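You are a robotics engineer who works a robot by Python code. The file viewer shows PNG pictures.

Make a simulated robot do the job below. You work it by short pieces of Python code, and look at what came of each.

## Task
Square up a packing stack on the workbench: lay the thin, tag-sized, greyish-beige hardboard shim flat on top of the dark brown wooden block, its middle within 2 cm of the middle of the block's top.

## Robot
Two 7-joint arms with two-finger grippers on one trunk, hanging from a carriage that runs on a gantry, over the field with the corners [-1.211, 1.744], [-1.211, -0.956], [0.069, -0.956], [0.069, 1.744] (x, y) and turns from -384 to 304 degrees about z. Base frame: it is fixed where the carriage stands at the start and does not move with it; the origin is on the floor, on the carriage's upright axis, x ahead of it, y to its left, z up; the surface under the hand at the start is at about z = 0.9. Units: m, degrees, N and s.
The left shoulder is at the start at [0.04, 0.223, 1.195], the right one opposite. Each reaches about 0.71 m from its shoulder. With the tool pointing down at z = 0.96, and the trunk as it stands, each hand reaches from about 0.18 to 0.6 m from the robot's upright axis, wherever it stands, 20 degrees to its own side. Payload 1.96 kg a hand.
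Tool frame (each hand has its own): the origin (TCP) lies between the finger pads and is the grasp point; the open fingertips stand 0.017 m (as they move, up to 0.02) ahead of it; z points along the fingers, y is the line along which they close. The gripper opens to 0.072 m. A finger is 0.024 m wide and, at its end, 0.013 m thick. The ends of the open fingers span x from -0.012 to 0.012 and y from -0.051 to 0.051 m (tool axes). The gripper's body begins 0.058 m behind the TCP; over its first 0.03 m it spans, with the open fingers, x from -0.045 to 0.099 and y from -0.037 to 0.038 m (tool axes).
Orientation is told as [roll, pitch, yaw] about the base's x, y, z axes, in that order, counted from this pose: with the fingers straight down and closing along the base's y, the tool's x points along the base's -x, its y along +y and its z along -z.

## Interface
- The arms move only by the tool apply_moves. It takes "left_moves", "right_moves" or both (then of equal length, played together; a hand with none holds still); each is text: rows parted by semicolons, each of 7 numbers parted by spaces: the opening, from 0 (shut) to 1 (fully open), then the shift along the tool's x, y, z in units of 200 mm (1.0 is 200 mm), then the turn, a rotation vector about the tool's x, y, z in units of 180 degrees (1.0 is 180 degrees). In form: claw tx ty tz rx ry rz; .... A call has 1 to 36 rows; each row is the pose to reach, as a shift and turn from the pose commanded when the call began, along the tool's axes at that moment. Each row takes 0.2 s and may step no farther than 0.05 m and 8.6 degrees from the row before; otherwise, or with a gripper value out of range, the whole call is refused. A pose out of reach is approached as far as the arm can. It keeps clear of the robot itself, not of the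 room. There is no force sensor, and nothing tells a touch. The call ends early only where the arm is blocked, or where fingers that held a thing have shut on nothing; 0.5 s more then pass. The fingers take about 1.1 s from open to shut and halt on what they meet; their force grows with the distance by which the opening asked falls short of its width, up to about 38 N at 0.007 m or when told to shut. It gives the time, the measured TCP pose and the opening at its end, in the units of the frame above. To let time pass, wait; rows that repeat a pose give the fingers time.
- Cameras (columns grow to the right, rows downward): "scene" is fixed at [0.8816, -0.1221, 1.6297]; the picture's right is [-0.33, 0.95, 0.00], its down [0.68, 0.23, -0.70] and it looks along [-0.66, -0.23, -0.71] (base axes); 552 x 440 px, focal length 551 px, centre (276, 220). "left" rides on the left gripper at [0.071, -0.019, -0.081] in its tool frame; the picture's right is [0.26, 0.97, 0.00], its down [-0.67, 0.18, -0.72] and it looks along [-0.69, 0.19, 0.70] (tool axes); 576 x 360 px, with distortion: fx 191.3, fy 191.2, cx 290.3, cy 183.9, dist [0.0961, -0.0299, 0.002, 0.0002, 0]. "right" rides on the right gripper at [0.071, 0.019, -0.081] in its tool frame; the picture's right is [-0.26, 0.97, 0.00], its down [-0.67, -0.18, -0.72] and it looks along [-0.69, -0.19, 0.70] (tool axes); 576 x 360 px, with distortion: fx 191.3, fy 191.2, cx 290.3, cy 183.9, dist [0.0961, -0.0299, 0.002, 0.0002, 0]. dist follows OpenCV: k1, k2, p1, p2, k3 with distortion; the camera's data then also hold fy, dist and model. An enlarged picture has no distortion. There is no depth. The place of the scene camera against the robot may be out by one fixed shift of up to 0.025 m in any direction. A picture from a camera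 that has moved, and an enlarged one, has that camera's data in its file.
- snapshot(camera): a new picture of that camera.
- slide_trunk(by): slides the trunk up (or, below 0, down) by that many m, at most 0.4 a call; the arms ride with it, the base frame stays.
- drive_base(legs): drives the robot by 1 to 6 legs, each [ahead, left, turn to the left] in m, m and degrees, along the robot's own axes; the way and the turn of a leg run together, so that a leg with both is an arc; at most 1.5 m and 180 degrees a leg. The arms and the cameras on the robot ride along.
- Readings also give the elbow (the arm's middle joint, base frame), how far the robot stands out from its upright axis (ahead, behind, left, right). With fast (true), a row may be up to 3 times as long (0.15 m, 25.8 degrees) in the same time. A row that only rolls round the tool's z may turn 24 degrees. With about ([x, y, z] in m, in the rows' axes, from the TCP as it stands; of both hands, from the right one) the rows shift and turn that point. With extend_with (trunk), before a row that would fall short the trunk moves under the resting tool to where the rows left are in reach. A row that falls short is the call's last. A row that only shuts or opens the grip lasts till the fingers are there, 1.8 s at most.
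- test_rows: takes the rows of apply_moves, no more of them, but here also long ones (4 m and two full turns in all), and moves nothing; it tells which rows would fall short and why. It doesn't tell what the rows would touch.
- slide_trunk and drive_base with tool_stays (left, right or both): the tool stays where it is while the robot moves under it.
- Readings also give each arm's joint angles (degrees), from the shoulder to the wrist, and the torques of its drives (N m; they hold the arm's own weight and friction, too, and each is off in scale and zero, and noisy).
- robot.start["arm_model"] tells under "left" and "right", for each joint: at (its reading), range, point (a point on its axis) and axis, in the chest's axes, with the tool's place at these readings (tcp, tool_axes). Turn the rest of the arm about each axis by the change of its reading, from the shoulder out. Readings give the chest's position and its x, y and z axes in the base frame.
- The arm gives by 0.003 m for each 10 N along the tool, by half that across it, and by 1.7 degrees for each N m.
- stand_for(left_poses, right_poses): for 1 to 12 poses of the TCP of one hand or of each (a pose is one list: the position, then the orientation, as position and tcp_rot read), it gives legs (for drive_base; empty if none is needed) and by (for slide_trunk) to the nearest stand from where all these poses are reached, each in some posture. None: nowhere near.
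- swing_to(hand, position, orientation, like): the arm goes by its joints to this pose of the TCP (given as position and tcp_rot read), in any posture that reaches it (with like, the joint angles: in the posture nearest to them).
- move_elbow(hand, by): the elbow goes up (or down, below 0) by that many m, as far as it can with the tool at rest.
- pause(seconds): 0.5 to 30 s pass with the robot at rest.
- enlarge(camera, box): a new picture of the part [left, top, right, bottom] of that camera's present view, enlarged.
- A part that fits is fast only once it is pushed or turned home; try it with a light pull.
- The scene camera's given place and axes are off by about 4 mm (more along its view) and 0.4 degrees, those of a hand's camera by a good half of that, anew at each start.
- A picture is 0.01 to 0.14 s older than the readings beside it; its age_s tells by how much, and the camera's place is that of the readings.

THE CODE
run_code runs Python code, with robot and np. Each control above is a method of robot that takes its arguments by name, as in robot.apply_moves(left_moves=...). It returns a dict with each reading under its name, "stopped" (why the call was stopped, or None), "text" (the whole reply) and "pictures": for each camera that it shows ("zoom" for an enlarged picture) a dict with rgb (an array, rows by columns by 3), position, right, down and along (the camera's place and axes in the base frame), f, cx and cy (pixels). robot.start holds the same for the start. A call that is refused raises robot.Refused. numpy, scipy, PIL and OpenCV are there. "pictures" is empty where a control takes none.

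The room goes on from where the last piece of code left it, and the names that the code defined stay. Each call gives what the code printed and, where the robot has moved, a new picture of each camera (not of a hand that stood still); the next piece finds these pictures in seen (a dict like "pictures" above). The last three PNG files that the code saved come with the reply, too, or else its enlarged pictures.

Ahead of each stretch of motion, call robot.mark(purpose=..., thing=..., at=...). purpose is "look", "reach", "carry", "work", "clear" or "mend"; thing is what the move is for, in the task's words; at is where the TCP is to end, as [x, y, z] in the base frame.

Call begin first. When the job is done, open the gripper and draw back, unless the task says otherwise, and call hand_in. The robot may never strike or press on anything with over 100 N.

Request:
begin()

```text
The code runs in /workdir/runs/start0.
time: 0.0
left_position: [0.3108, -0.0182, 1.1679]
left_tcp_rot: [0.0, 0.0, -0.1]
left_opening: 0.072
left_joint angles: [151.1, -3.4, 65.0, 93.7, 53.5, -58.8, 13.2]
left_joint torques: [8.13, 6.55, 2.26, -4.29, 0.04, 0.1, 0.15]
left_elbow: [0.1732, 0.1817, 1.4157]
right_position: [0.2576, -0.3799, 1.1685]
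right_tcp_rot: [0.0, 0.0, 0.0]
right_opening: 0.0718
right_joint angles: [169.6, -12.6, -53.5, 121.9, -31.1, -58.1, -25.9]
right_joint torques: [7.74, -3.26, -1.36, -6.56, -0.01, 0.01, 0.08]
right_elbow: [0.1022, -0.1844, 1.4474]
trunk travel left (down, up): [-0.518, 0.322]
robot x, y, heading: [0.0045, 0.0017, -0.2]
stands out: [0.356, 0.094, 0.281, 0.431]
chest position: [-0.0, -0.0, 1.1958]
chest axes: [[1.0, 0.0, 0.0], [0.0, 1.0, 0.0], [0.0, 0.0, 1.0]]
at 0 s; pictures: scene, right, left
```

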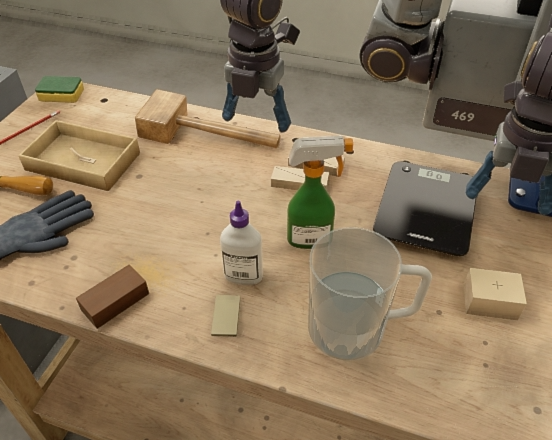

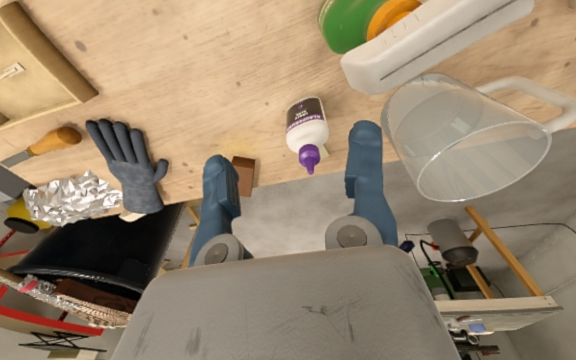

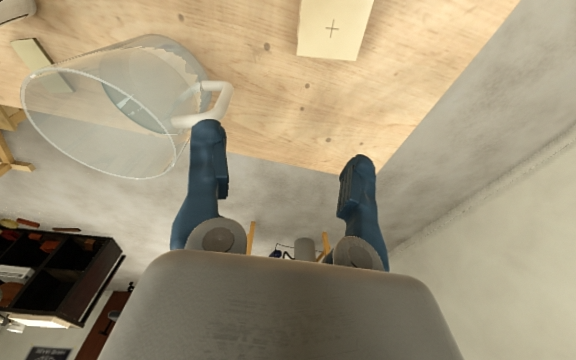

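```python
from PIL import Image
print(robot.start.keys())
for k,v in robot.start['pictures'].items():
    print(k,{a:(b if a!='rgb' else b.shape) for a,b in v.items()})
print(robot.start['arm_model'])
z1=robot.enlarge(camera='scene',box=[170,260,280,350])
z2=robot.enlarge(camera='scene',box=[60,250,170,340])
z3=robot.enlarge(camera='scene',box=[50,120,450,400])
for z in (z1,z2,z3):
    print({a:(b if a!='rgb' else b.shape) for a,b in z['pictures']['zoom'].items()})
```

```text
dict_keys(['stopped', 'text', 'time', 'left_position', 'left_tcp_rot', 'left_opening', 'left_joint angles', 'left_joint torques', 'left_elbow', 'right_position', 'right_tcp_rot', 'right_opening', 'right_joint angles', 'right_joint torques', 'right_elbow', 'trunk travel left (down, up)', 'robot x, y, heading', 'stands out', 'chest position', 'chest axes', 'pictures', 'arm_model'])
scene {'position': array([ 0.8816, -0.1221,  1.6297]), 'right': array([-0.3255,  0.9455,  0.    ]), 'down': array([ 0.6751,  0.2324, -0.7002]), 'along': array([-0.662 , -0.2279, -0.714 ]), 'f': 551.2, 'cx': 276.0, 'cy': 220.0, 'age_s': 0.103, 'rgb': (440, 552, 3)}
right {'position': array([ 0.1848, -0.3599,  1.2504]), 'right': array([0.2582, 0.9661, 0.0016]), 'down': array([ 0.6756, -0.1817,  0.7145]), 'along': array([ 0.6906, -0.1834, -0.6996]), 'f': 191.3, 'cx': 290.3, 'cy': 183.9, 'fy': 191.2, 'dist': array([ 0.0961, -0.0299,  0.002 ,  0.0002,  0.    ]), 'model': 'radial', 'age_s': 0.047, 'rgb': (360, 576, 3)}
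left {'position': array([ 0.2405, -0.0391,  1.2497]), 'right': array([-0.2604,  0.9655, -0.    ]), 'down': array([0.6738, 0.1817, 0.7162]), 'along': array([ 0.6915,  0.1866, -0.6978]), 'f': 191.3, 'cx': 290.3, 'cy': 183.9, 'fy': 191.2, 'dist': array([ 0.0961, -0.0299,  0.002 ,  0.0002,  0.    ]), 'model': 'radial', 'age_s': 0.051, 'rgb': (360, 576, 3)}
{'left': {'at': [151.07, -3.44, 64.96, 93.65, 53.47, -58.83, 13.17], 'range': [[-66.0, 170.0], [-23.0, 147.0], [-147.0, 147.0], [2.0, 144.0], [-84.0, 84.0], [-115.0, 115.0], [-172.0, 172.0]], 'point': [[0.04, 0.1579, 0.0], [0.04, 0.2227, 0.0], [0.0777, 0.218, 0.0683], [0.1754, 0.182, 0.2207], [0.2532, -0.0046, 0.1817], [0.311, -0.0182, 0.1458], [0.311, -0.0182, 0.0908]], 'axis': [[0.0, -1.0, 0.0], [-0.8752, 0.0, 0.4837], [-0.4828, 0.06, -0.8737], [0.8052, 0.4225, -0.416], [0.5038, -0.1175, 0.8558], [-0.228, -0.9737, 0.0006], [-0.0001, 0.0007, 1.0]], 'slides': [False, False, False, False, False, False, False], 'tcp': [0.311, -0.0183, -0.0272], 'tool_axes': [[-1.0, 0.0002, -0.0001], [0.0002, 1.0, -0.0007], [0.0001, -0.0007, -1.0]]}, 'right': {'at': [169.6, -12.55, -53.55, 121.94, -31.13, -58.09, -25.94], 'range': [[-66.0, 170.0], [-23.0, 147.0], [-147.0, 147.0], [2.0, 144.0], [-84.0, 84.0], [-115.0, 115.0], [-172.0, 172.0]], 'point': [[0.04, -0.1579, 0.0], [0.04, -0.2227, 0.0], [0.0538, -0.2057, 0.0751], [0.103, -0.1878, 0.252], [0.2038, -0.3536, 0.1831], [0.2569, -0.3792, 0.1464], [0.2569, -0.3792, 0.0914]], 'axis': [[0.0, -1.0, 0.0], [0.9836, 0.0, -0.1806], [0.1762, 0.2174, 0.96], [0.7678, 0.5799, -0.2723], [-0.4754, 0.231, -0.8489], [-0.4352, -0.9003, -0.0012], [0.0005, 0.0011, -1.0]], 'slides': [False, False, False, False, False, False, False], 'tcp': [0.257, -0.379, -0.0266], 'tool_axes': [[-1.0, -0.0024, -0.0005], [-0.0024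, 1.0, 0.0011], [0.0005, 0.0011, -1.0]]}}
{'position': array([ 0.8816, -0.1221,  1.6297]), 'right': array([-0.3255,  0.9455,  0.    ]), 'down': array([ 0.6751,  0.2324, -0.7002]), 'along': array([-0.662 , -0.2279, -0.714 ]), 'f': 2694.8, 'cx': 525.3, 'cy': -195.6, 'age_s': 0.103, 'rgb': (440, 552, 3)}
{'position': array([ 0.8816, -0.1221,  1.6297]), 'right': array([-0.3255,  0.9455,  0.    ]), 'down': array([ 0.6751,  0.2324, -0.7002]), 'along': array([-0.662 , -0.2279, -0.714 ]), 'f': 2694.8, 'cx': 1063.1, 'cy': -146.7, 'age_s': 0.103, 'rgb': (440, 552, 3)}
{'position': array([ 0.8816, -0.1221,  1.6297]), 'right': array([-0.3255,  0.9455,  0.    ]), 'down': array([ 0.6751,  0.2324, -0.7002]), 'along': array([-0.662 , -0.2279, -0.714 ]), 'f': 760.7, 'cx': 311.9, 'cy': 164.8, 'age_s': 0.103, 'rgb': (440, 552, 3)}
at 0 s; pictures: 002_zoom.png, 003_zoom.png, 004_zoom.png
```

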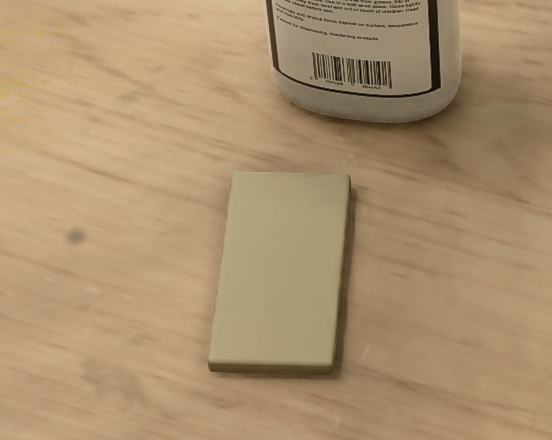

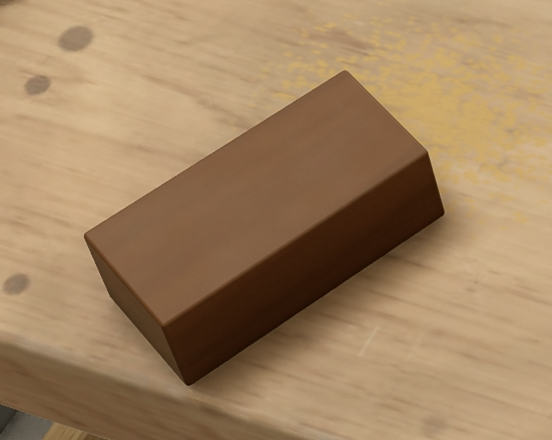

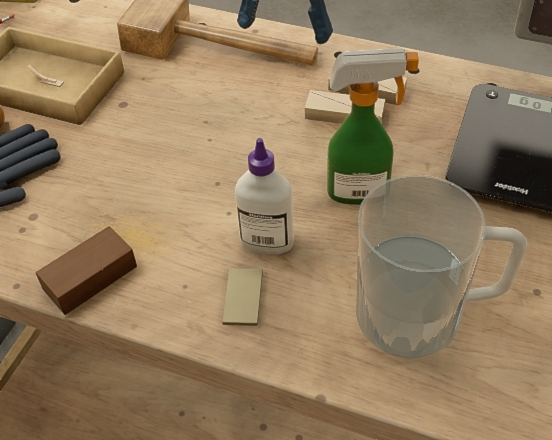

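```python
def ray(p,u,v):
    d=p['along']+p['right']*(u-p['cx'])/p['f']+p['down']*(v-p['cy'])/p.get('fy',p['f'])
    return p['position'],d/np.linalg.norm(d)
def onz(p,u,v,z):
    o,d=ray(p,u,v); return o+d*(z-o[2])/d[2]
Z1=z1['pictures']['zoom'];Z2=z2['pictures']['zoom'];Z3=z3['pictures']['zoom']
for uv in [(233,172),(350,175),(332,366),(208,362)]:
    print(onz(Z1,*uv,0.905))
for uv in [(85,235),(346,70),(428,151),(163,326)]:
    print(onz(Z2,*uv,0.935))
for uv in [(110,295),(187,385),(444,213)]:
    print(onz(Z2,*uv,0.90))
z4=robot.enlarge(camera='scene',box=[255,125,365,215])
z5=robot.enlarge(camera='right',box=[210,80,370,210])
z6=robot.enlarge(camera='left',box=[0,20,120,120])
for z in (z5,z6):
    print({a:(b if a!='rgb' else b.shape) for a,b in z['pictures']['zoom'].items()})
```

```text
[ 0.40300901 -0.38955348  0.905     ]
[ 0.3915022  -0.35235041  0.905     ]
[ 0.46194419 -0.33050281  0.905     ]
[ 0.47322861 -0.36775576  0.905     ]
[ 0.49867302 -0.58185044  0.935     ]
[ 0.41165058 -0.53768495  0.935     ]
[ 0.43326796 -0.49524324  0.935     ]
[ 0.52059691 -0.53962575  0.935     ]
[ 0.49752243 -0.58365034  0.9       ]
[ 0.51940501 -0.54120399  0.9       ]
[ 0.43236556 -0.49631798  0.9       ]
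{'position': array([ 0.1848, -0.3599,  1.2504]), 'right': array([0.2582, 0.9661, 0.0016]), 'down': array([ 0.6756, -0.1817,  0.7145]), 'along': array([ 0.6906, -0.1834, -0.6996]), 'f': 536.9, 'cx': 288.9, 'cy': 285.3, 'age_s': 0.047, 'rgb': (358, 576, 3)}
{'position': array([ 0.2405, -0.0391,  1.2497]), 'right': array([-0.2604,  0.9655, -0.    ]), 'down': array([0.6738, 0.1817, 0.7162]), 'along': array([ 0.6915,  0.1866, -0.6978]), 'f': 675.4, 'cx': 1070.4, 'cy': 570.3, 'age_s': 0.051, 'rgb': (358, 576, 3)}
at 0 s; pictures: 005_zoom.png, 006_zoom.png, 007_zoom.png
```

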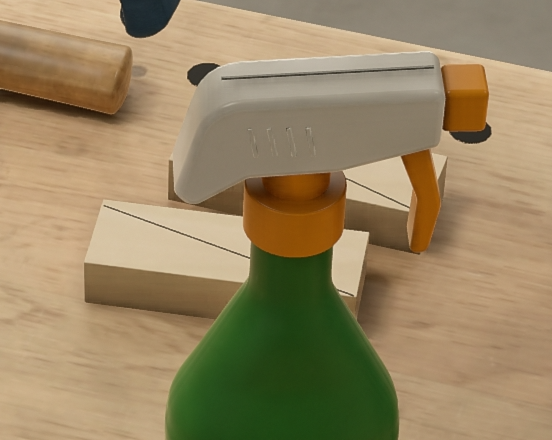

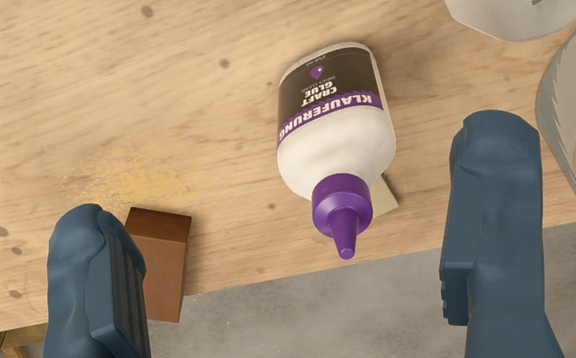

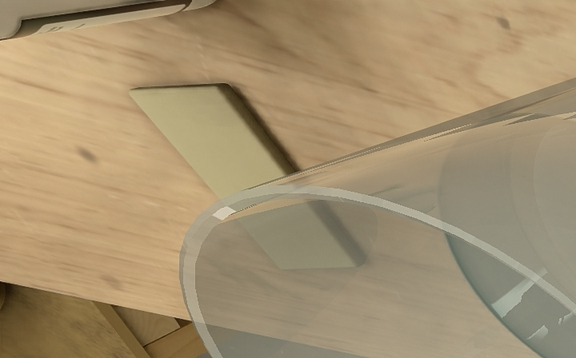

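```python
Z5=z5['pictures']['zoom'];Z6=z6['pictures']['zoom']
def tri(*rs):
    A=np.zeros((3,3));b=np.zeros(3)
    for o,d in rs:
        M=np.eye(3)-np.outer(d,d);A+=M;b+=M@o
    x=np.linalg.solve(A,b)
    return x,[round(float(np.linalg.norm(np.cross(x-o,d))),4) for o,d in rs]
np.set_printoptions(precision=4,suppress=True)
L=[(130,88),(226,85),(360,266),(282,269)]
S=[(233,172),(350,175),(332,366),(208,362)]
for l,s in zip(L,S):
    print(onz(Z6,*l,0.905), tri(ray(Z6,*l),ray(Z1,*s)))
print(tri(ray(Z6,360,266),ray(Z5,398,207)), onz(Z5,398,207,0.905))
print('block')
for uv in [(186,243),(179,322)]: print(onz(Z5,*uv,0.935))
for uv in [(131,207),(191,217)]: print(onz(Z5,*uv,0.9))
print(tri(ray(Z5,186,243),ray(Z2,428,151)),tri(ray(Z5,179,322),ray(Z2,163,326)),tri(ray(Z5,191,217),ray(Z2,444,213)))
print('glue tip',tri(ray(Z5,346,254),ray(Z3,260,140)))
z7=robot.enlarge(camera='right',box=[370,50,576,220])
z8=robot.enlarge(camera='left',box=[0,10,260,200])
z9=robot.enlarge(camera='scene',box=[200,180,450,380])
for z in (z7,z8,z9):
    print({a:(b if a!='rgb' else b.shape) for a,b in z['pictures']['zoom'].items()})
```

```text
[ 0.4038 -0.4061  0.905 ] (array([ 0.4022, -0.3927,  0.9106]), [0.0057, 0.0057])
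[ 0.392  -0.3664  0.905 ] (array([ 0.3909, -0.3554,  0.9099]), [0.0051, 0.0051])
[ 0.464  -0.3468  0.905 ] (array([ 0.4611, -0.3346,  0.9104]), [0.0061, 0.0061])
[ 0.476  -0.3852  0.905 ] (array([ 0.4724, -0.3715,  0.9109]), [0.0062, 0.0062])
(array([ 0.4607, -0.3432,  0.9081]), [0.0011, 0.0011]) [ 0.4619 -0.343   0.905 ]
block
[ 0.43   -0.5076  0.935 ]
[ 0.5161 -0.5506  0.935 ]
[ 0.4097 -0.552   0.9   ]
[ 0.4319 -0.509   0.9   ]
(array([ 0.4301, -0.503 ,  0.9321]), [0.0055, 0.0055]) (array([ 0.5174, -0.5473,  0.9313]), [0.0047, 0.0047]) (array([ 0.4306, -0.5033,  0.8989]), [0.0057, 0.0057])
glue tip (array([ 0.3465, -0.3709,  1.0712]), [0.0061, 0.0061])
{'position': array([ 0.1848, -0.3599,  1.2504]), 'right': array([0.2582, 0.9661, 0.0016]), 'down': array([ 0.6756, -0.1817,  0.7145]), 'along': array([ 0.6906, -0.1834, -0.6996]), 'f': 418.7, 'cx': -92.2, 'cy': 280.9, 'age_s': 0.047, 'rgb': (358, 576, 3)}
{'position': array([ 0.2405, -0.0391,  1.2497]), 'right': array([-0.2604,  0.9655, -0.    ]), 'down': array([0.6738, 0.1817, 0.7162]), 'along': array([ 0.6915,  0.1866, -0.6978]), 'f': 360.4, 'cx': 587.1, 'cy': 328.1, 'age_s': 0.051, 'rgb': (358, 576, 3)}
{'position': array([ 0.8816, -0.1221,  1.6297]), 'right': array([-0.3255,  0.9455,  0.    ]), 'down': array([ 0.6751,  0.2324, -0.7002]), 'along': array([-0.662 , -0.2279, -0.714 ]), 'f': 1212.6, 'cx': 168.2, 'cy': 88.0, 'age_s': 0.103, 'rgb': (440, 552, 3)}
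at 0 s; pictures: 008_zoom.png, 009_zoom.png, 010_zoom.png
```

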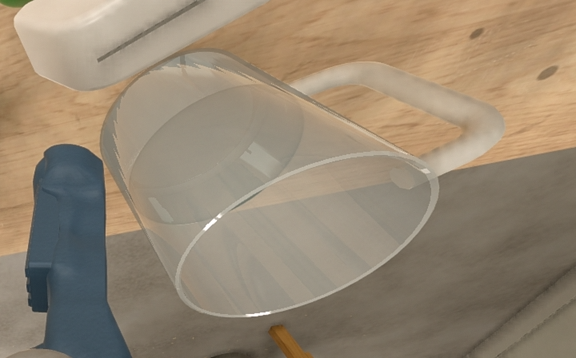

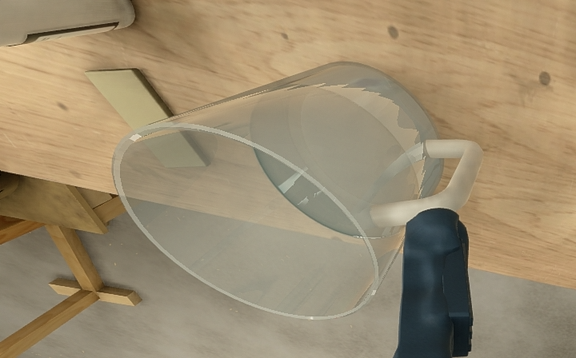

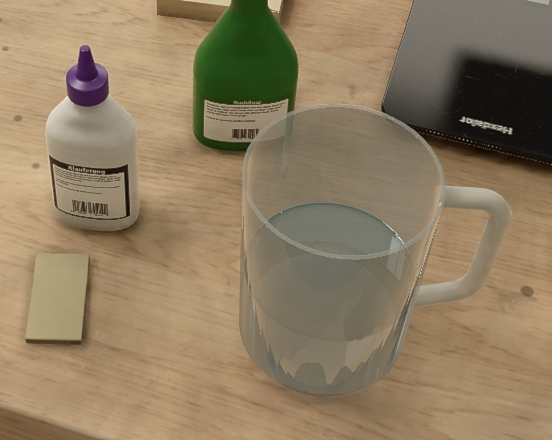

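```python
Z7=z7['pictures']['zoom'];Z8=z8['pictures']['zoom'];Z9=z9['pictures']['zoom'];Z4=z4['pictures']['zoom']
off=np.array([0,-0.013,0])
def sh(p):
    q=dict(p);q['position']=p['position']+off;return q
from scipy.optimize import least_squares
rimS=[(243,170),(335,104),(444,190),(350,257),(280,232),(410,128)]
rimL=[(114,170),(165,125),(310,318),(380,275),(280,157),(200,272)]
rimR=[(178,285),(240,316),(438,185),(385,153),(280,180),(370,270)]
def res(x):
    r=[]
    for p,pts in ((sh(Z9),rimS),(Z8,rimL),(Z7,rimR)):
        for uv in pts:
            r.append(np.linalg.norm(onz(p,*uv,x[2])[:2]-x[:2])-x[3])
    return r
s=least_squares(res,[0.4,-0.2,1.08,0.055]);print('jug',s.x,np.abs(s.fun).max())
print('glue base',[onz(sh(Z9),*uv,0.905) for uv in [(55,210),(97,229),(138,213)]])
print('spray base',[onz(sh(Z9),*uv,0.905) for uv in [(194,130),(245,150),(294,130)]])
R0=robot.start['pictures']['right']
za=robot.enlarge(camera='right',box=[310,0,550,110])
zb=robot.enlarge(camera='scene',box=[180,0,340,140])
zc=robot.enlarge(camera='scene',box=[340,0,552,220])
for z in (za,zb,zc):
    print({a:(b if a!='rgb' else b.shape) for a,b in z['pictures']['zoom'].items()})
```

```text
jug [ 0.3973 -0.1881  1.0695  0.0604] 0.0031403438690863553
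glue base [array([ 0.3608, -0.4056,  0.905 ]), array([ 0.3674, -0.3687,  0.905 ]), array([ 0.343 , -0.3448,  0.905 ])]
spray base [array([ 0.2479, -0.3312,  0.905 ]), array([ 0.2552, -0.286 ,  0.905 ]), array([ 0.2216, -0.2546,  0.905 ])]
{'position': array([ 0.1848, -0.3599,  1.2504]), 'right': array([0.2582, 0.9661, 0.0016]), 'down': array([ 0.6756, -0.1817,  0.7145]), 'along': array([ 0.6906, -0.1834, -0.6996]), 'f': 481.5, 'cx': -46.9, 'cy': 488.2, 'age_s': 0.047, 'rgb': (358, 576, 3)}
{'position': array([ 0.8816, -0.1221,  1.6297]), 'right': array([-0.3255,  0.9455,  0.    ]), 'down': array([ 0.6751,  0.2324, -0.7002]), 'along': array([-0.662 , -0.2279, -0.714 ]), 'f': 1732.4, 'cx': 326.3, 'cy': 691.4, 'age_s': 0.103, 'rgb': (440, 552, 3)}
{'position': array([ 0.8816, -0.1221,  1.6297]), 'right': array([-0.3255,  0.9455,  0.    ]), 'down': array([ 0.6751,  0.2324, -0.7002]), 'along': array([-0.662 , -0.2279, -0.714 ]), 'f': 1102.4, 'cx': 0.0, 'cy': 440.0, 'age_s': 0.103, 'rgb': (440, 552, 3)}
at 0 s; pictures: 011_zoom.png, 012_zoom.png, 013_zoom.png
```

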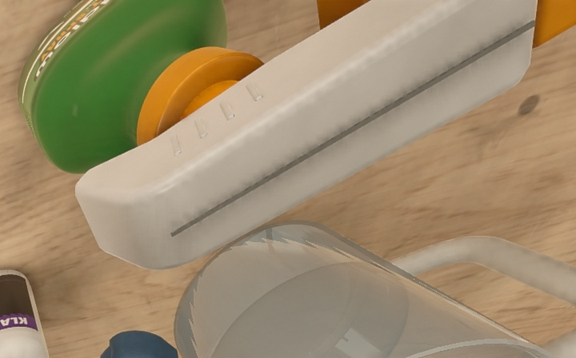

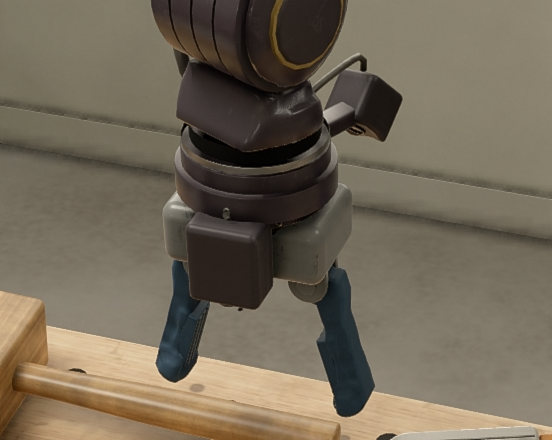

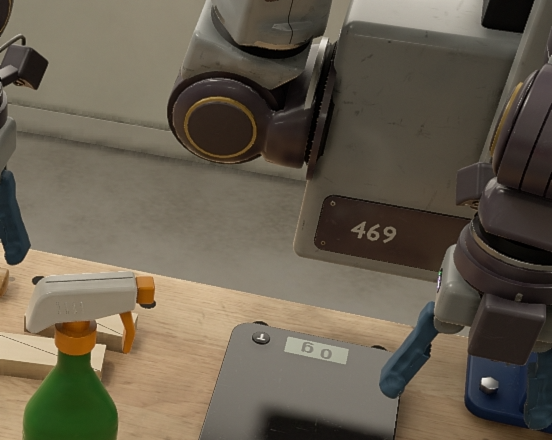

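```python
Za=za['pictures']['zoom']
print('spray top',tri(ray(Za,172,235),ray(sh(Z4),222,78)),tri(ray(Za,534,22),ray(sh(Z4),434,68)))
print('glue tip',tri(ray(Z5,346,254),ray(sh(Z9),84,47)))
from scipy.spatial.transform import Rotation as Rot, Slerp
R00=np.diag([-1.,1,-1])
def Rof(rpy): return Rot.from_euler('xyz',rpy,degrees=True).as_matrix()@R00
M=robot.start['arm_model']['right']
def fk(q,chest=np.array([0,0,1.1958]),CA=np.eye(3)):
    R=np.eye(3);t=np.zeros(3);pts=[]
    for i in range(7):
        p=np.array(M['point'][i]);a=np.array(M['axis'][i]);a=a/np.linalg.norm(a)
        pts.append(R@p+t)
        Ri=Rot.from_rotvec(a*np.radians(q[i]-M['at'][i])).as_matrix()
        t=t+R@(p-Ri@p);R=R@Ri
    return chest+CA@(R@np.array(M['tcp'])+t),CA@R@np.array(M['tool_axes']).T,chest+np.array(pts)@CA.T
def rows(st,poses,hand='right'):
    p0=np.array(st[hand+'_position']);R0=Rof(st[hand+'_tcp_rot']);out=[]
    for g,p,R in poses:
        t=R0.T@(np.array(p)-p0)/0.2;r=Rot.from_matrix(R0.T@R).as_rotvec()/np.pi
        out.append(' '.join('%.5f'%x for x in [g,*t,*r]))
    return '; '.join(out)
st=robot.start
print(robot.stand_for(right_poses=[[0.437,-0.372,1.0,0,0,-163],[0.437,-0.372,0.92,0,0,-163],[0.468,-0.553,0.955,0,0,153],[0.468,-0.553,1.03,0,0,153]])['text'])
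ps=[(1,[0.44,-0.372,1.15],Rof([0,0,-90])),(1,[0.44,-0.372,1.1],Rof([0,0,-163])),(1,[0.437,-0.372,0.92],Rof([0,0,-163])),(1,[0.45,-0.4,1.0],Rof([0,0,-170])),(1,[0.468,-0.553,1.0],Rof([0,0,153])),(1,[0.468,-0.553,0.955],Rof([0,0,153]))]
for n in (2,3,6):
    r=robot.test_rows(right_moves=rows(st,ps[:n]));print(r)
```

```text
spray top (array([ 0.2399, -0.3184,  1.1204]), [0.001, 0.001]) (array([ 0.2171, -0.2567,  1.1241]), [0.0019, 0.0019])
glue tip (array([ 0.3476, -0.3774,  1.073 ]), [0.0007, 0.0007])
legs: [[0.066, -0.1499, 0.0]]
by: 0.0
{'stopped': None, 'text': 'every row is in reach', 'every row is in reach': '', 'pictures': {}}
{'stopped': None, 'text': 'every row is in reach', 'every row is in reach': '', 'pictures': {}}
{'stopped': None, 'text': 'right hand would fall short: row 5, 6 (row 5: joint 7 at its end (1 is at the shoulder); short by 0.004 m and 6.0 degrees; no clear posture reaches the last pose from here; it does with the tool turned by [-14.0, -27.0, 0.0] degrees about the base axes; with extend_with the robot looks for a place from which the rows are in reach)', 'right hand would fall short': 'row 5, 6 (row 5: joint 7 at its end (1 is at the shoulder); short by 0.004 m and 6.0 degrees; no clear posture reaches the last pose from here; it does with the tool turned by [-14.0, -27.0, 0.0] degrees about the base axes; with extend_with the robot looks for a place from which the rows are in reach)', 'pictures': {}}
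at 0 s; pictures: scene
```

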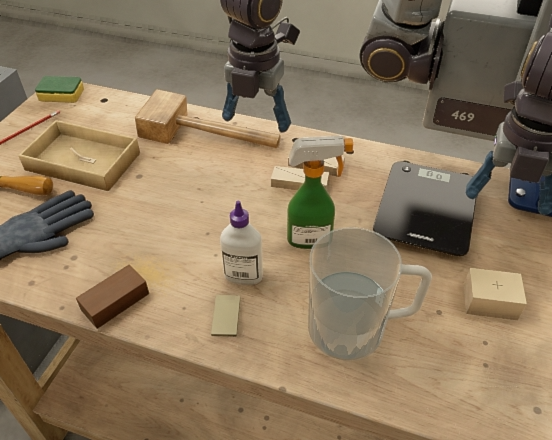

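```python
print('bench edge',[onz(sh(robot.start['pictures']['scene']),*uv,0.9) for uv in [(400,149),(210,110),(200,370),(400,420)]])
for d in ([0.06,0,0],[0.06,-0.03,0],[0.06,-0.06,0],[0.06,0.02,0],[0.06,-0.1,0],[0.06,-0.15,0],[0.06,-0.03,0.04],[0.06,-0.06,0.04]):
    d=np.array(d)
    pp=[(g,np.array(p)-d,R) for g,p,R in ps]
    print(d,robot.test_rows(right_moves=rows(st,pp))['text'])
lo=np.array(M['range'])[:,0];hi=np.array(M['range'])[:,1]
def ik(p,R,q0,chest,w=1e-4):
    def f(q):
        P,RR,pts=fk(q,chest)
        return np.r_[P-p,0.3*Rot.from_matrix(RR@R.T).as_rotvec(),w*np.radians(q-q0)*10]
    s=least_squares(f,np.clip(q0,lo+.01,hi-.01),bounds=(lo,hi));return s.x,np.linalg.norm(s.fun[:6])
for d in ([0.06,0,0],[0.06,-0.05,0]):
    ch=np.array([0,0,1.1958])+d;q=np.array(M['at'])
    for g,p,R in ps:
        q,e=ik(np.array(p),R,q,ch);print(q.round(0),round(e,4),fk(q,ch)[2][[3,4,5]].round(3).tolist())
```

```text
bench edge [array([-0.0802, -0.1879,  0.9   ]), array([-0.0813, -0.6275,  0.9   ]), array([ 0.532 , -0.3731,  0.9   ]), array([ 0.512, -0.083,  0.9  ])]
[0.06 0.   0.  ] every row is in reach
[ 0.06 -0.03  0.  ] every row is in reach
[ 0.06 -0.06  0.  ] every row is in reach
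[0.06 0.02 0.  ] every row is in reach
[ 0.06 -0.1   0.  ] every row is in reach
[ 0.06 -0.15  0.  ] every row is in reach
[ 0.06 -0.03  0.04] every row is in reach
[ 0.06 -0.06  0.04] every row is in reach
[161.   8. -23.  98.  -2. -61.  67.] 0.0 [[0.209, -0.268, 1.43], [0.384, -0.348, 1.356], [0.44, -0.372, 1.323]]
[158.  17. -12. 102.  18. -52. 131.] 0.0 [[0.217, -0.306, 1.415], [0.394, -0.343, 1.316], [0.44, -0.372, 1.273]]
[130.  26.  -7. 101.  12. -25. 133.] 0.0 [[0.296, -0.339, 1.325], [0.412, -0.357, 1.156], [0.437, -0.372, 1.093]]
[142.  25. -11.  97.  15. -39. 135.] 0.0 [[0.265, -0.338, 1.364], [0.414, -0.375, 1.227], [0.45, -0.4, 1.173]]
[124.  39. -13.  56.  19. -59. 151.] 0.0 [[0.28, -0.391, 1.285], [0.435, -0.504, 1.209], [0.468, -0.553, 1.173]]
[117.  41.  -8.  54.  16. -55. 153.] 0.0 [[0.286, -0.397, 1.258], [0.435, -0.507, 1.168], [0.468, -0.553, 1.128]]
[163.   3. -18. 103.  -4. -60.  76.] 0.0 [[0.201, -0.296, 1.436], [0.382, -0.357, 1.358], [0.44, -0.372, 1.323]]
[159.  13.  -7. 107.  14. -50. 141.] 0.0 [[0.215, -0.333, 1.423], [0.391, -0.352, 1.318], [0.44, -0.372, 1.273]]
[130.  18.  -4. 106.   9. -22. 143.] 0.0 [[0.306, -0.357, 1.334], [0.413, -0.363, 1.157], [0.437, -0.372, 1.093]]
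[143.  19.  -8. 104.  12. -36. 145.] 0.0 [[0.27, -0.361, 1.375], [0.413, -0.382, 1.229], [0.45, -0.4, 1.173]]
[132.  34. -14.  72.  18. -51. 158.] 0.0 [[0.275, -0.425, 1.317], [0.433, -0.512, 1.217], [0.468, -0.553, 1.173]]
[125.  37. -10.  70.  16. -47. 159.] 0.0 [[0.285, -0.432, 1.291], [0.434, -0.515, 1.176], [0.468, -0.553, 1.128]]
at 0 s; pictures: scene
```

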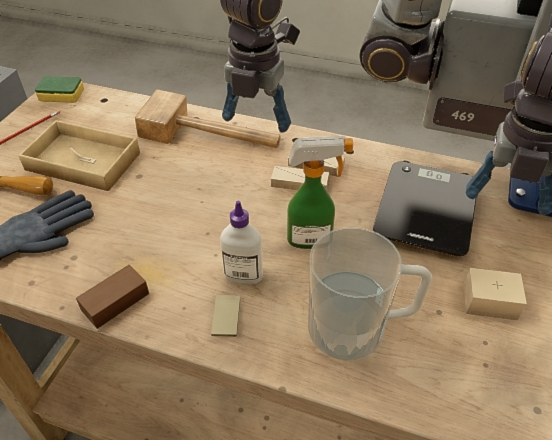

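```python
S0=sh(robot.start['pictures']['scene'])
print([onz(S0,*uv,0.905) for uv in [(510,205),(550,212),(513,175)]])
zd=robot.enlarge(camera='scene',box=[410,90,552,230])
# trunk's lower front corner
for x in (0.06,0.08,0.1):
    o,d=ray(S0,425,127);print(o+d*(x-o[0])/d[0])
```

```text
[array([0.028 , 0.0392, 0.905 ]), array([0.0233, 0.1107, 0.905 ]), array([-0.064 ,  0.0411,  0.905 ])]
[ 0.06   -0.1461  1.063 ]
[ 0.08   -0.1458  1.0768]
[ 0.1    -0.1455  1.0906]
at 0 s; pictures: 028_zoom.png
```

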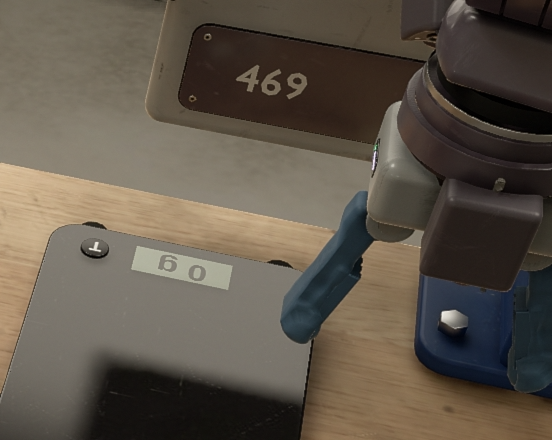

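```python
robot.mark(purpose='reach',thing='hardboard shim',at=[0.436,-0.373,0.922])
st=robot.drive_base(legs=[[0.06,-0.04,0]])
print(st['text'])
def ss(x): x=np.clip(x,0,1);return x*x*(3-2*x)
def trap(x,a=0.15):
    x=np.clip(x,0,1);v=1/(1-a)
    return v*x*x/(2*a) if x<a else (1-v*(1-x)**2/(2*a) if x>1-a else v*(x-a/2))
p0=np.array(st['right_position']);y0=st['right_tcp_rot'][2]
p1=np.array([0.44,-0.372,1.0]);N=28;P=[]
for i in range(1,N+1):
    s=i/N
    p=p0.copy();p[:2]+= (p1-p0)[:2]*ss(s/0.68);p[2]+=(p1-p0)[2]*ss((s-0.45)/0.55)
    yaw=y0+(-162.8-y0)*trap(s/0.83)
    P.append((1-0.15*ss(s/0.7),p,Rof([0,0,yaw])))
    print(i,p,round(yaw,1))
mv=rows(st,P)
print(robot.test_rows(right_moves=mv)['text'])
```

```text
time: 1.3
left_position: [0.3718, -0.0583, 1.1686]
left_tcp_rot: [0.0, 0.0, -0.1]
left_opening: 0.072
left_joint angles: [151.1, -3.4, 65.0, 93.7, 53.5, -58.8, 13.2]
left_joint torques: [8.12, 6.35, 2.22, -4.53, 0.0, 0.08, 0.12]
left_elbow: [0.2365, 0.1431, 1.4169]
right_position: [0.3174, -0.4183, 1.1688]
right_tcp_rot: [0.0, 0.0, 0.0]
right_opening: 0.0718
right_joint angles: [169.6, -12.6, -53.6, 121.9, -31.1, -58.1, -25.9]
right_joint torques: [7.82, -3.35, -1.32, -6.64, -0.01, 0.0, 0.08]
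right_elbow: [0.1626, -0.229, 1.4487]
trunk travel left (down, up): [-0.518, 0.322]
robot x, y, heading: [0.0626, -0.0382, 0.1]
stands out: [0.356, 0.094, 0.28, 0.431]
chest position: [0.0611, -0.0386, 1.1961]
chest axes: [[1.0, 0.0, 0.0002], [0.0, 1.0, -0.0001], [-0.0002, 0.0001, 1.0]]
1 [ 0.3184 -0.4179  1.1688] -1.2
2 [ 0.3212 -0.4169  1.1688] -4.7
3 [ 0.3256 -0.4152  1.1688] -10.6
4 [ 0.3314 -0.413   1.1688] -18.6
5 [ 0.3383 -0.4104  1.1688] -26.8
6 [ 0.3463 -0.4074  1.1688] -35.1
7 [ 0.3549 -0.4041  1.1688] -43.3
8 [ 0.3641 -0.4006  1.1688] -51.6
9 [ 0.3737 -0.397   1.1688] -59.8
10 [ 0.3833 -0.3934  1.1688] -68.0
11 [ 0.3929 -0.3898  1.1688] -76.3
12 [ 0.4021 -0.3863  1.1688] -84.5
13 [ 0.4108 -0.383   1.1685] -92.8
14 [ 0.4188 -0.38    1.1649] -101.0
15 [ 0.4258 -0.3774  1.1578] -109.3
16 [ 0.4316 -0.3752  1.1477] -117.5
17 [ 0.4361 -0.3735  1.1353] -125.7
18 [ 0.4389 -0.3724  1.1211] -134.0
19 [ 0.44   -0.372   1.1056] -142.2
20 [ 0.44   -0.372   1.0893] -150.4
21 [ 0.44   -0.372   1.0729] -156.9
22 [ 0.44   -0.372   1.0569] -161.0
23 [ 0.44   -0.372   1.0418] -162.7
24 [ 0.44   -0.372   1.0282] -162.8
25 [ 0.44   -0.372   1.0167] -162.8
26 [ 0.44   -0.372   1.0078] -162.8
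27 [ 0.44  -0.372  1.002] -162.8
28 [ 0.44  -0.372  1.   ] -162.8
every row is in reach
at 1 s; pictures: scene, right, left
```

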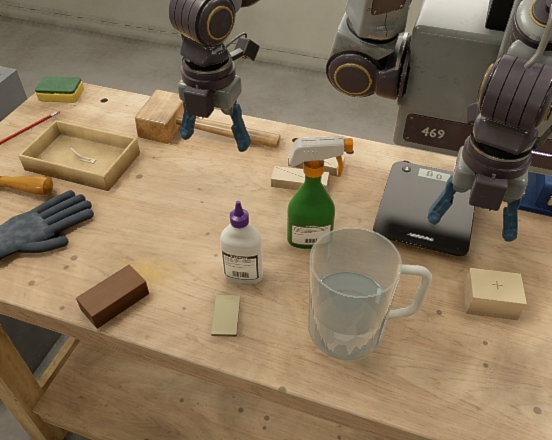

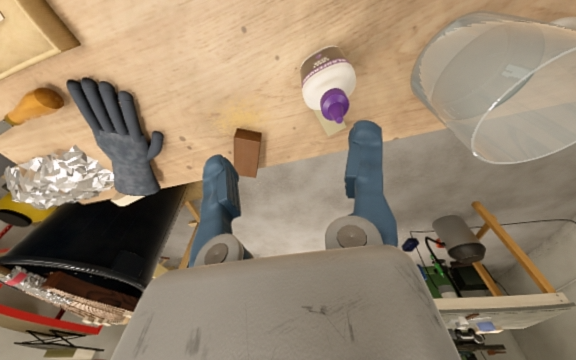

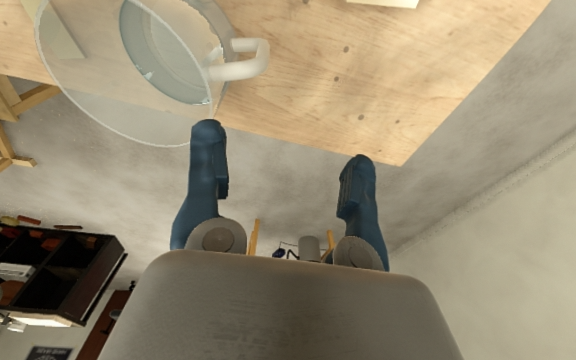

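```python
ze=robot.enlarge(camera='right',box=[200,115,300,185]);Ze=ze['pictures']['zoom']
st=robot.apply_moves(right_moves=mv)
print(st['text'])
zf=robot.enlarge(camera='right',box=[200,20,400,160]);Zf=zf['pictures']['zoom']
def proj(p,X):
    d=np.array(X)-p['position'];z=d@p['along']
    return np.array([p['cx']+p['f']*(d@p['right'])/z,p['cy']+p['f']*(d@p['down'])/z])
for z in (Ze,Zf): print({a:b for a,b in z.items() if a!='rgb'})
```

```text
time: 7.3
left_position: [0.3718, -0.0584, 1.1685]
left_tcp_rot: [0.0, 0.0, -0.1]
left_opening: 0.072
left_joint angles: [151.0, -3.4, 65.0, 93.7, 53.5, -58.8, 13.2]
left_joint torques: [7.98, 6.44, 2.34, -4.15, 0.02, 0.12, 0.15]
left_elbow: [0.2353, 0.1411, 1.4154]
right_position: [0.4406, -0.3701, 0.9994]
right_tcp_rot: [-0.1, 0.0, -162.6]
right_opening: 0.062
right_joint angles: [144.2, 13.7, -11.1, 108.3, 5.2, -34.0, 142.7]
right_joint torques: [13.83, -3.33, 0.23, -4.62, -0.02, 0.16, 0.09]
right_elbow: [0.2695, -0.3274, 1.3862]
right joints allow a turn about the tool's z of: [40.0, -350.0]
trunk travel left (down, up): [-0.518, 0.322]
robot x, y, heading: [0.0629, -0.0384, 0.1]
stands out: [0.481, 0.094, 0.281, 0.379]
chest position: [0.0611, -0.0387, 1.1964]
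chest axes: [[1.0, 0.0, 0.0], [0.0, 1.0, 0.0], [0.0, 0.0, 1.0]]
{'position': array([ 0.247 , -0.4   ,  1.2504]), 'right': array([0.2601, 0.9656, 0.0006]), 'down': array([ 0.6738, -0.182 ,  0.7161]), 'along': array([ 0.6916, -0.1858, -0.698 ]), 'f': 988.6, 'cx': 491.8, 'cy': 352.4, 'age_s': 0.056}
{'position': array([ 0.5151, -0.3678,  1.0826]), 'right': array([ 0.0385, -0.9993, -0.0016]), 'down': array([-0.6968, -0.028 ,  0.7167]), 'along': array([-0.7162, -0.0265, -0.6974]), 'f': 514.0, 'cx': 263.4, 'cy': 421.0, 'age_s': 0.052}
at 7 s; pictures: scene, right, 032_zoom.png, 034_zoom.png
```

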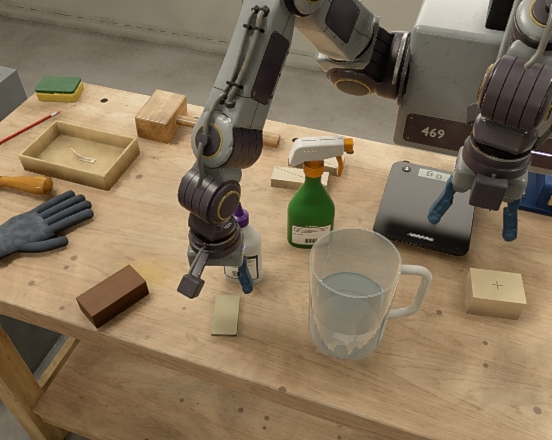

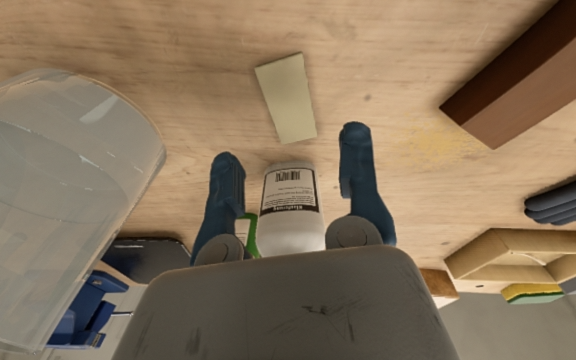

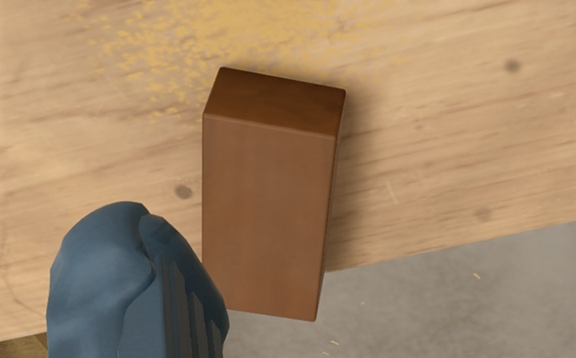

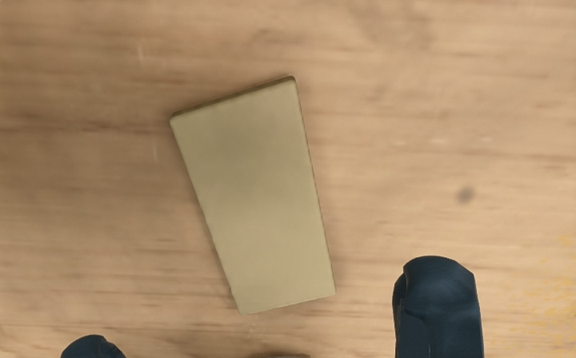

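```python
F=[(335,294),(241,314),(170,121),(294,79)]
for f,l,s in zip(F,L,S):
    print(onz(Zf,*f,0.905),tri(ray(Zf,*f),ray(Z6,*l)),tri(ray(Zf,*f),ray(sh(Z1),*s)))
print('corner',tri(ray(Zf,170,121),ray(Z5,398,207)))
print('knot',tri(ray(Zf,465,194),ray(Ze,512,66)),tri(ray(Zf,465,194),ray(Z6,87,154)),tri(ray(Zf,465,194),ray(sh(Z1),75,237)))
zg=robot.enlarge(camera='right',box=[400,0,576,170]);Zg=zg['pictures']['zoom']
zh=robot.enlarge(camera='right',box=[235,40,335,150]);Zh=zh['pictures']['zoom']
zi=robot.enlarge(camera='scene',box=[165,230,285,345]);Zi=zi['pictures']['zoom']
for z in (Zg,Zh,Zi): print({a:b for a,b in z.items() if a!='rgb'})
```

```text
[ 0.4057 -0.4     0.905 ] (array([ 0.4042, -0.4019,  0.9061]), [0.0026, 0.0026]) (array([ 0.4134, -0.3974,  0.9191]), [0.0009, 0.0009])
[ 0.3949 -0.363   0.905 ] (array([ 0.393 , -0.3644,  0.9048]), [0.002, 0.002]) (array([ 0.3974, -0.3631,  0.9111]), [0.0014, 0.0014])
[ 0.4647 -0.3405  0.905 ] (array([ 0.4637, -0.3424,  0.9079]), [0.0023, 0.0023]) (array([ 0.4666, -0.3415,  0.9125]), [0.0003, 0.0003])
[ 0.4773 -0.378   0.905 ] (array([ 0.4757, -0.3798,  0.9079]), [0.0029, 0.0029]) (array([ 0.4794, -0.3772,  0.9158]), [0.0002, 0.0002])
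corner (array([ 0.464 , -0.3415,  0.9027]), [0.0013, 0.0013])
knot (array([ 0.4429, -0.4434,  0.8961]), [0.001, 0.001]) (array([ 0.4422, -0.4434,  0.9004]), [0.0031, 0.0031]) (array([ 0.4504, -0.4354,  0.9157]), [0.0008, 0.0008])
{'position': array([ 0.5151, -0.3678,  1.0826]), 'right': array([ 0.0385, -0.9993, -0.0016]), 'down': array([-0.6968, -0.028 ,  0.7167]), 'along': array([-0.7162, -0.0265, -0.6974]), 'f': 400.4, 'cx': -117.5, 'cy': 386.3, 'age_s': 0.052}
{'position': array([ 0.5151, -0.3678,  1.0826]), 'right': array([ 0.0385, -0.9993, -0.0016]), 'down': array([-0.6968, -0.028 ,  0.7167]), 'along': array([-0.7162, -0.0265, -0.6974]), 'f': 652.2, 'cx': 305.5, 'cy': 472.8, 'age_s': 0.052}
{'position': array([ 0.8816, -0.1221,  1.6297]), 'right': array([-0.3255,  0.9455,  0.    ]), 'down': array([ 0.6751,  0.2324, -0.7002]), 'along': array([-0.662 , -0.2279, -0.714 ]), 'f': 2109.0, 'cx': 471.1, 'cy': -38.3, 'age_s': 0.075}
at 7 s; pictures: 036_zoom.png, 037_zoom.png, 038_zoom.png
```

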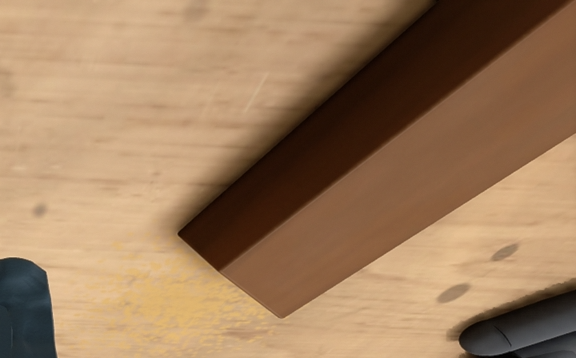

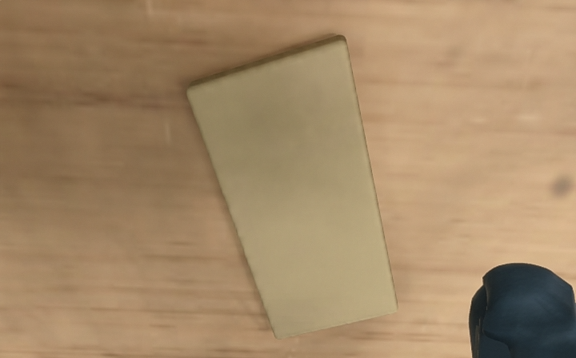

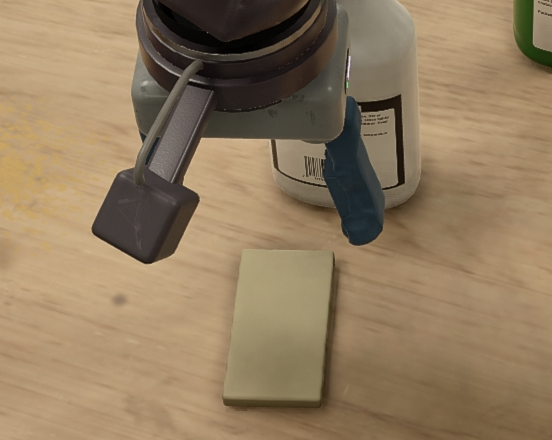

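```python
obs=[]
def add(p,cam,pose,**k):
    for n,uv in k.items(): obs.append((p,cam,pose,n,np.array(uv,float)))
add(Z1,0,None,A=S[0],B=S[1],C=S[2],D=S[3],Cb=(331,375),Db=(209,372),k1=(75,237))
add(Z2,0,None,d=(84,235),a=(346,69),b=(428,151),c=(163,326),db=(110,295),cb=(187,386),bb=(445,213),k2=(76,38),k3=(37,84),k4=(434,424))
add(Z9,0,None,g=(84,47))
add(Z6,1,0,A=L[0],B=L[1],C=L[2],D=L[3],k1=(87,154))
add(Z5,2,1,C=(398,207),b=(186,243),c=(179,322),ab=(131,207),bb=(191,217),k1=(272,234),g=(346,253))
add(Ze,2,2,a=(203,113),b=(337,137),c=(316,322),ab=(221,66),bb=(346,90),k1=(512,66),k2=(183,191),k4=(484,214))
add(Zh,2,3,A=(398,312),B=(276,338),C=(186,92),D=(346,38),k1=(561,186))
add(Zg,2,3,bb=(177,235),b=(220,272),a=(283,319),k1=(39,210),k2=(453,293),k3=(505,252),k4=(195,8))
def model(x):
    zt=x[0];P={}
    for (cx,cy,an,l,w,h),names in ((x[1:7],'ABCD'),(x[7:13],'abcd')):
        u=np.array([np.cos(an),np.sin(an),0]);v=np.array([-np.sin(an),np.cos(an),0])
        for n,(i,j) in zip(names,[(-1,-1),(-1,1),(1,1),(1,-1)]):
            b=np.array([cx,cy,zt])+i*u*l/2+j*v*w/2;P[n+'b']=b;P[n]=b+[0,0,h]
    for i in range(4):P['k%d'%(i+1)]=np.array([x[13+2*i],x[14+2*i],zt])
    P['g']=x[21:24]
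    return P
NP=6
def corr(p,cam,pose,x):
    A=np.array([p['right'],p['down'],p['along']]).T;e=x[24+6*cam:30+6*cam].copy()
    if pose is not None:e=e+x[42+6*pose:48+6*pose]
    q=dict(p);q['position']=p['position']+A@e[:3];B=A@Rot.from_rotvec(e[3:]).as_matrix()
    q['right'],q['down'],q['along']=B.T;return q
def rs(x):
    P=model(x);r=[]
    for p,cam,pose,n,uv in obs:r+=list((proj(corr(p,cam,pose,x),P[n])-uv-0.5)/1.3)
    r+=list(x[24:27]/0.013)+list(x[27:30]/0.006)
    for c in (1,2):r+=list(x[24+6*c:27+6*c]/0.002)+list(x[27+6*c:30+6*c]/0.004)
    for k in range(NP):r+=list(x[42+6*k:45+6*k]/0.0006)+list(x[45+6*k:48+6*k]/0.0012)
    return np.array(r)
x0=np.r_[0.9,0.435,-0.371,0.3,0.074,0.039,0.005,0.464,-0.551,-0.47,0.097,0.048,0.035,0.443,-0.443,0.42,-0.62,0.44,-0.63,0.5,-0.47,0.347,-0.377,1.07,np.zeros(18+6*NP)]
sol=least_squares(rs,x0,x_scale=0.01);sd=np.sqrt(np.diag(np.linalg.inv(sol.jac.T@sol.jac)))
print(sol.x[:13],sd[:13],np.degrees(sol.x[[3,9]]),np.abs(sol.fun).max(),sol.cost,sol.x[21:42],sep='\n')
```

```text
[ 0.9078  0.4358 -0.377   0.3083  0.07    0.038   0.0032  0.4681 -0.5482
 -0.4356  0.0933  0.0459  0.0276]
[0.0022 0.0007 0.0006 0.0039 0.0004 0.0003 0.0005 0.0008 0.001  0.0042
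 0.0006 0.0004 0.0004]
[ 17.6626 -24.9603]
60.49119280924913
5432.805148858466
[ 0.3546 -0.3787  1.0737 -0.0605 -0.0577  0.0484 -0.0687  0.0408 -0.0332
 -0.0116 -0.0021  0.0036  0.0008  0.0064 -0.0081  0.0136  0.0068  0.0014
  0.0155 -0.0292 -0.0264]
at 7 s; pictures: none, as the robot has not moved
```

```python
sol=least_squares(rs,x0,x_scale=0.01,loss='cauchy',f_scale=3)
r=rs(sol.x)
for i,o in enumerate(obs):
    if np.abs(r[2*i:2*i+2]).max()>2.5: print(o[1:],r[2*i:2*i+2])
obs=[o for i,o in enumerate(obs) if np.abs(r[2*i:2*i+2]).max()<6]
sol=least_squares(rs,sol.x,x_scale=0.01);sd=np.sqrt(np.diag(np.linalg.pinv(sol.jac.T@sol.jac)))
print(sol.x[:13],sd[:13],np.degrees(sol.x[[3,9]]),np.abs(sol.fun).max(),sol.cost,sol.x[21:66].reshape(-1,3),sep='\n')
```

```text
(1, 0, 'B', array([226.,  85.])) [-3.0395  0.18  ]
(2, 1, 'k1', array([272., 234.])) [ -0.2582 -20.1575]
(2, 2, 'k2', array([183., 191.])) [-177.7821  -49.6602]
[ 0.9016  0.435  -0.3719  0.297   0.0739  0.0394  0.0051  0.4674 -0.5531
 -0.4724  0.0988  0.0486  0.0337]
[0.0022 0.0007 0.0006 0.0039 0.0005 0.0003 0.0005 0.0008 0.001  0.0042
 0.0006 0.0004 0.0004]
[ 17.0179 -27.0662]
2.3727376218306953
22.971989070723787
[[ 0.3485 -0.3763  1.0748]
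 [-0.0092 -0.0037 -0.0057]
 [-0.0005 -0.0024  0.0015]
 [-0.001   0.0004  0.0008]
 [ 0.0015  0.0059 -0.0025]
 [ 0.0017  0.0006  0.0005]
 [-0.0028 -0.003   0.0028]
 [-0.0001  0.      0.0001]
 [ 0.0001  0.0005 -0.0002]
 [-0.0002  0.0006 -0.0001]
 [-0.001  -0.0002 -0.0002]
 [ 0.0003 -0.0003 -0.0002]
 [ 0.0005  0.0004  0.0003]
 [ 0.     -0.0002  0.0004]
 [ 0.0002 -0.0005  0.0002]]
at 7 s; pictures: none, as the robot has not moved
```

```python
cmd={'right_position':np.array([0.4406,-0.3707,1.0]),'right_tcp_rot':[0,0,-162.7]}
pg=np.array([0.4365,-0.3714,0.9207]);yg=-163.0
robot.mark(purpose='reach',thing='hardboard shim',at=pg.tolist())
N=7;P=[]
for i in range(1,N+1):
    s=i/N;p=cmd['right_position'].copy()
    p[:2]+=(pg-p)[:2]*ss(s/0.7);p[2]+=(pg-p)[2]*ss(s)
    P.append((0.85,p,Rof([0,0,-162.7+(yg+162.7)*ss(s)])))
P.append((0.85,pg,Rof([0,0,yg])))
P=P[:-1]+[(0.0,pg,Rof([0,0,yg]))]
st=robot.apply_moves(right_moves=rows(cmd,P));cmd={'right_position':pg.copy(),'right_tcp_rot':[0,0,yg]}
print(st['stopped'],{k:v for k,v in st.items() if k.startswith('right') or k.startswith('chest p')})
zj=robot.enlarge(camera='right',box=[200,80,400,220]);Zj=zj['pictures']['zoom']
zk=robot.enlarge(camera='scene',box=[165,250,285,350])
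```

```text
None {'right_position': [0.438, -0.3742, 0.9236], 'right_tcp_rot': [-0.1, 0.1, -162.9], 'right_opening': 0.0, 'right_joint angles': [130.8, 16.9, -8.8, 105.6, 4.4, -23.2, 142.6], 'right_joint torques': [10.54, -2.5, 0.37, -1.88, -0.21, -0.1, 0.06], 'right_elbow': [0.3061, -0.3433, 1.3355], "right joints allow a turn about the tool's z of": [50.0, -350.0], 'chest position': [0.0613, -0.0393, 1.1963]}
at 11 s; pictures: scene, right, 040_zoom.png, 041_zoom.png
```

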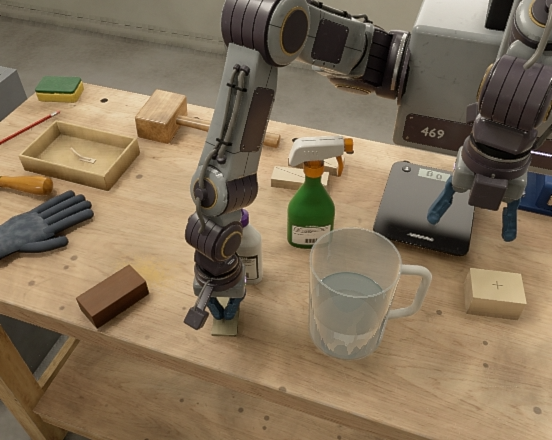

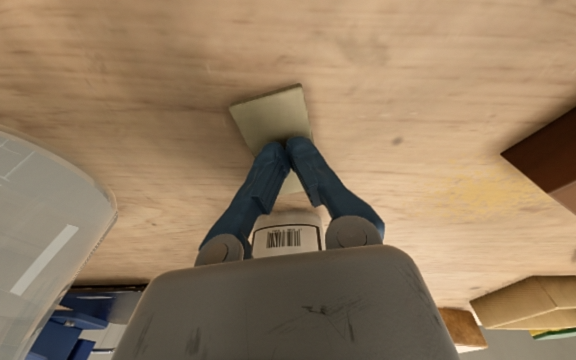

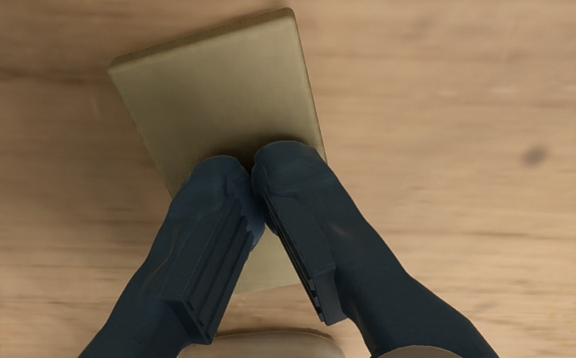

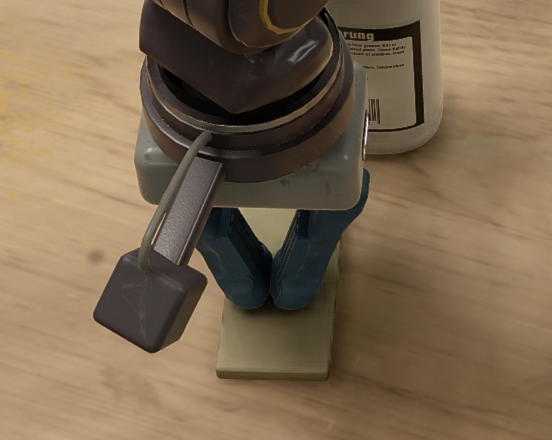

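```python
print(st['time'],{a:b for a,b in Zj.items() if a!='rgb'})
print(fk(np.array(st['right_joint angles']),np.array(st['chest position']))[0], fk(np.array([144.2, 13.7, -11.1, 108.3, 5.2, -34.0, 142.7]),np.array([0.0611, -0.0387, 1.1964]))[0])
zl=robot.enlarge(camera='right',box=[240,120,336,180]);Zl=zl['pictures']['zoom']
zm=robot.enlarge(camera='scene',box=[195,285,255,335]);Zm=zm['pictures']['zoom']
zn=robot.enlarge(camera='scene',box=[420,170,530,250]);Zn=zn['pictures']['zoom']
zo=robot.enlarge(camera='left',box=[170,105,260,205]);Zo=zo['pictures']['zoom']
zp=robot.enlarge(camera='left',box=[320,140,400,230]);Zp=zp['pictures']['zoom']
def br(a,g=0.55): return (255*(a/255.)**g).astype(np.uint8)
Image.fromarray(br(Zl['rgb'])).resize((1152,716),Image.BICUBIC).save('a.png')
Image.fromarray(br(np.hstack([Zm['rgb'],Zn['rgb']]))).save('b.png')
Image.fromarray(br(np.hstack([Zo['rgb'],Zp['rgb']]))).save('c.png')
```

```text
10.5 {'position': array([ 0.5107, -0.3705,  1.0051]), 'right': array([ 0.0321, -0.9995,  0.0011]), 'down': array([-0.6981, -0.0216,  0.7157]), 'along': array([-0.7153, -0.0237, -0.6984]), 'f': 498.1, 'cx': 264.2, 'cy': 264.7, 'age_s': 0.025}
[ 0.437  -0.3727  0.9247] [ 0.4405 -0.3702  1.0007]
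at 11 s; pictures: a.png, b.png, c.png
```

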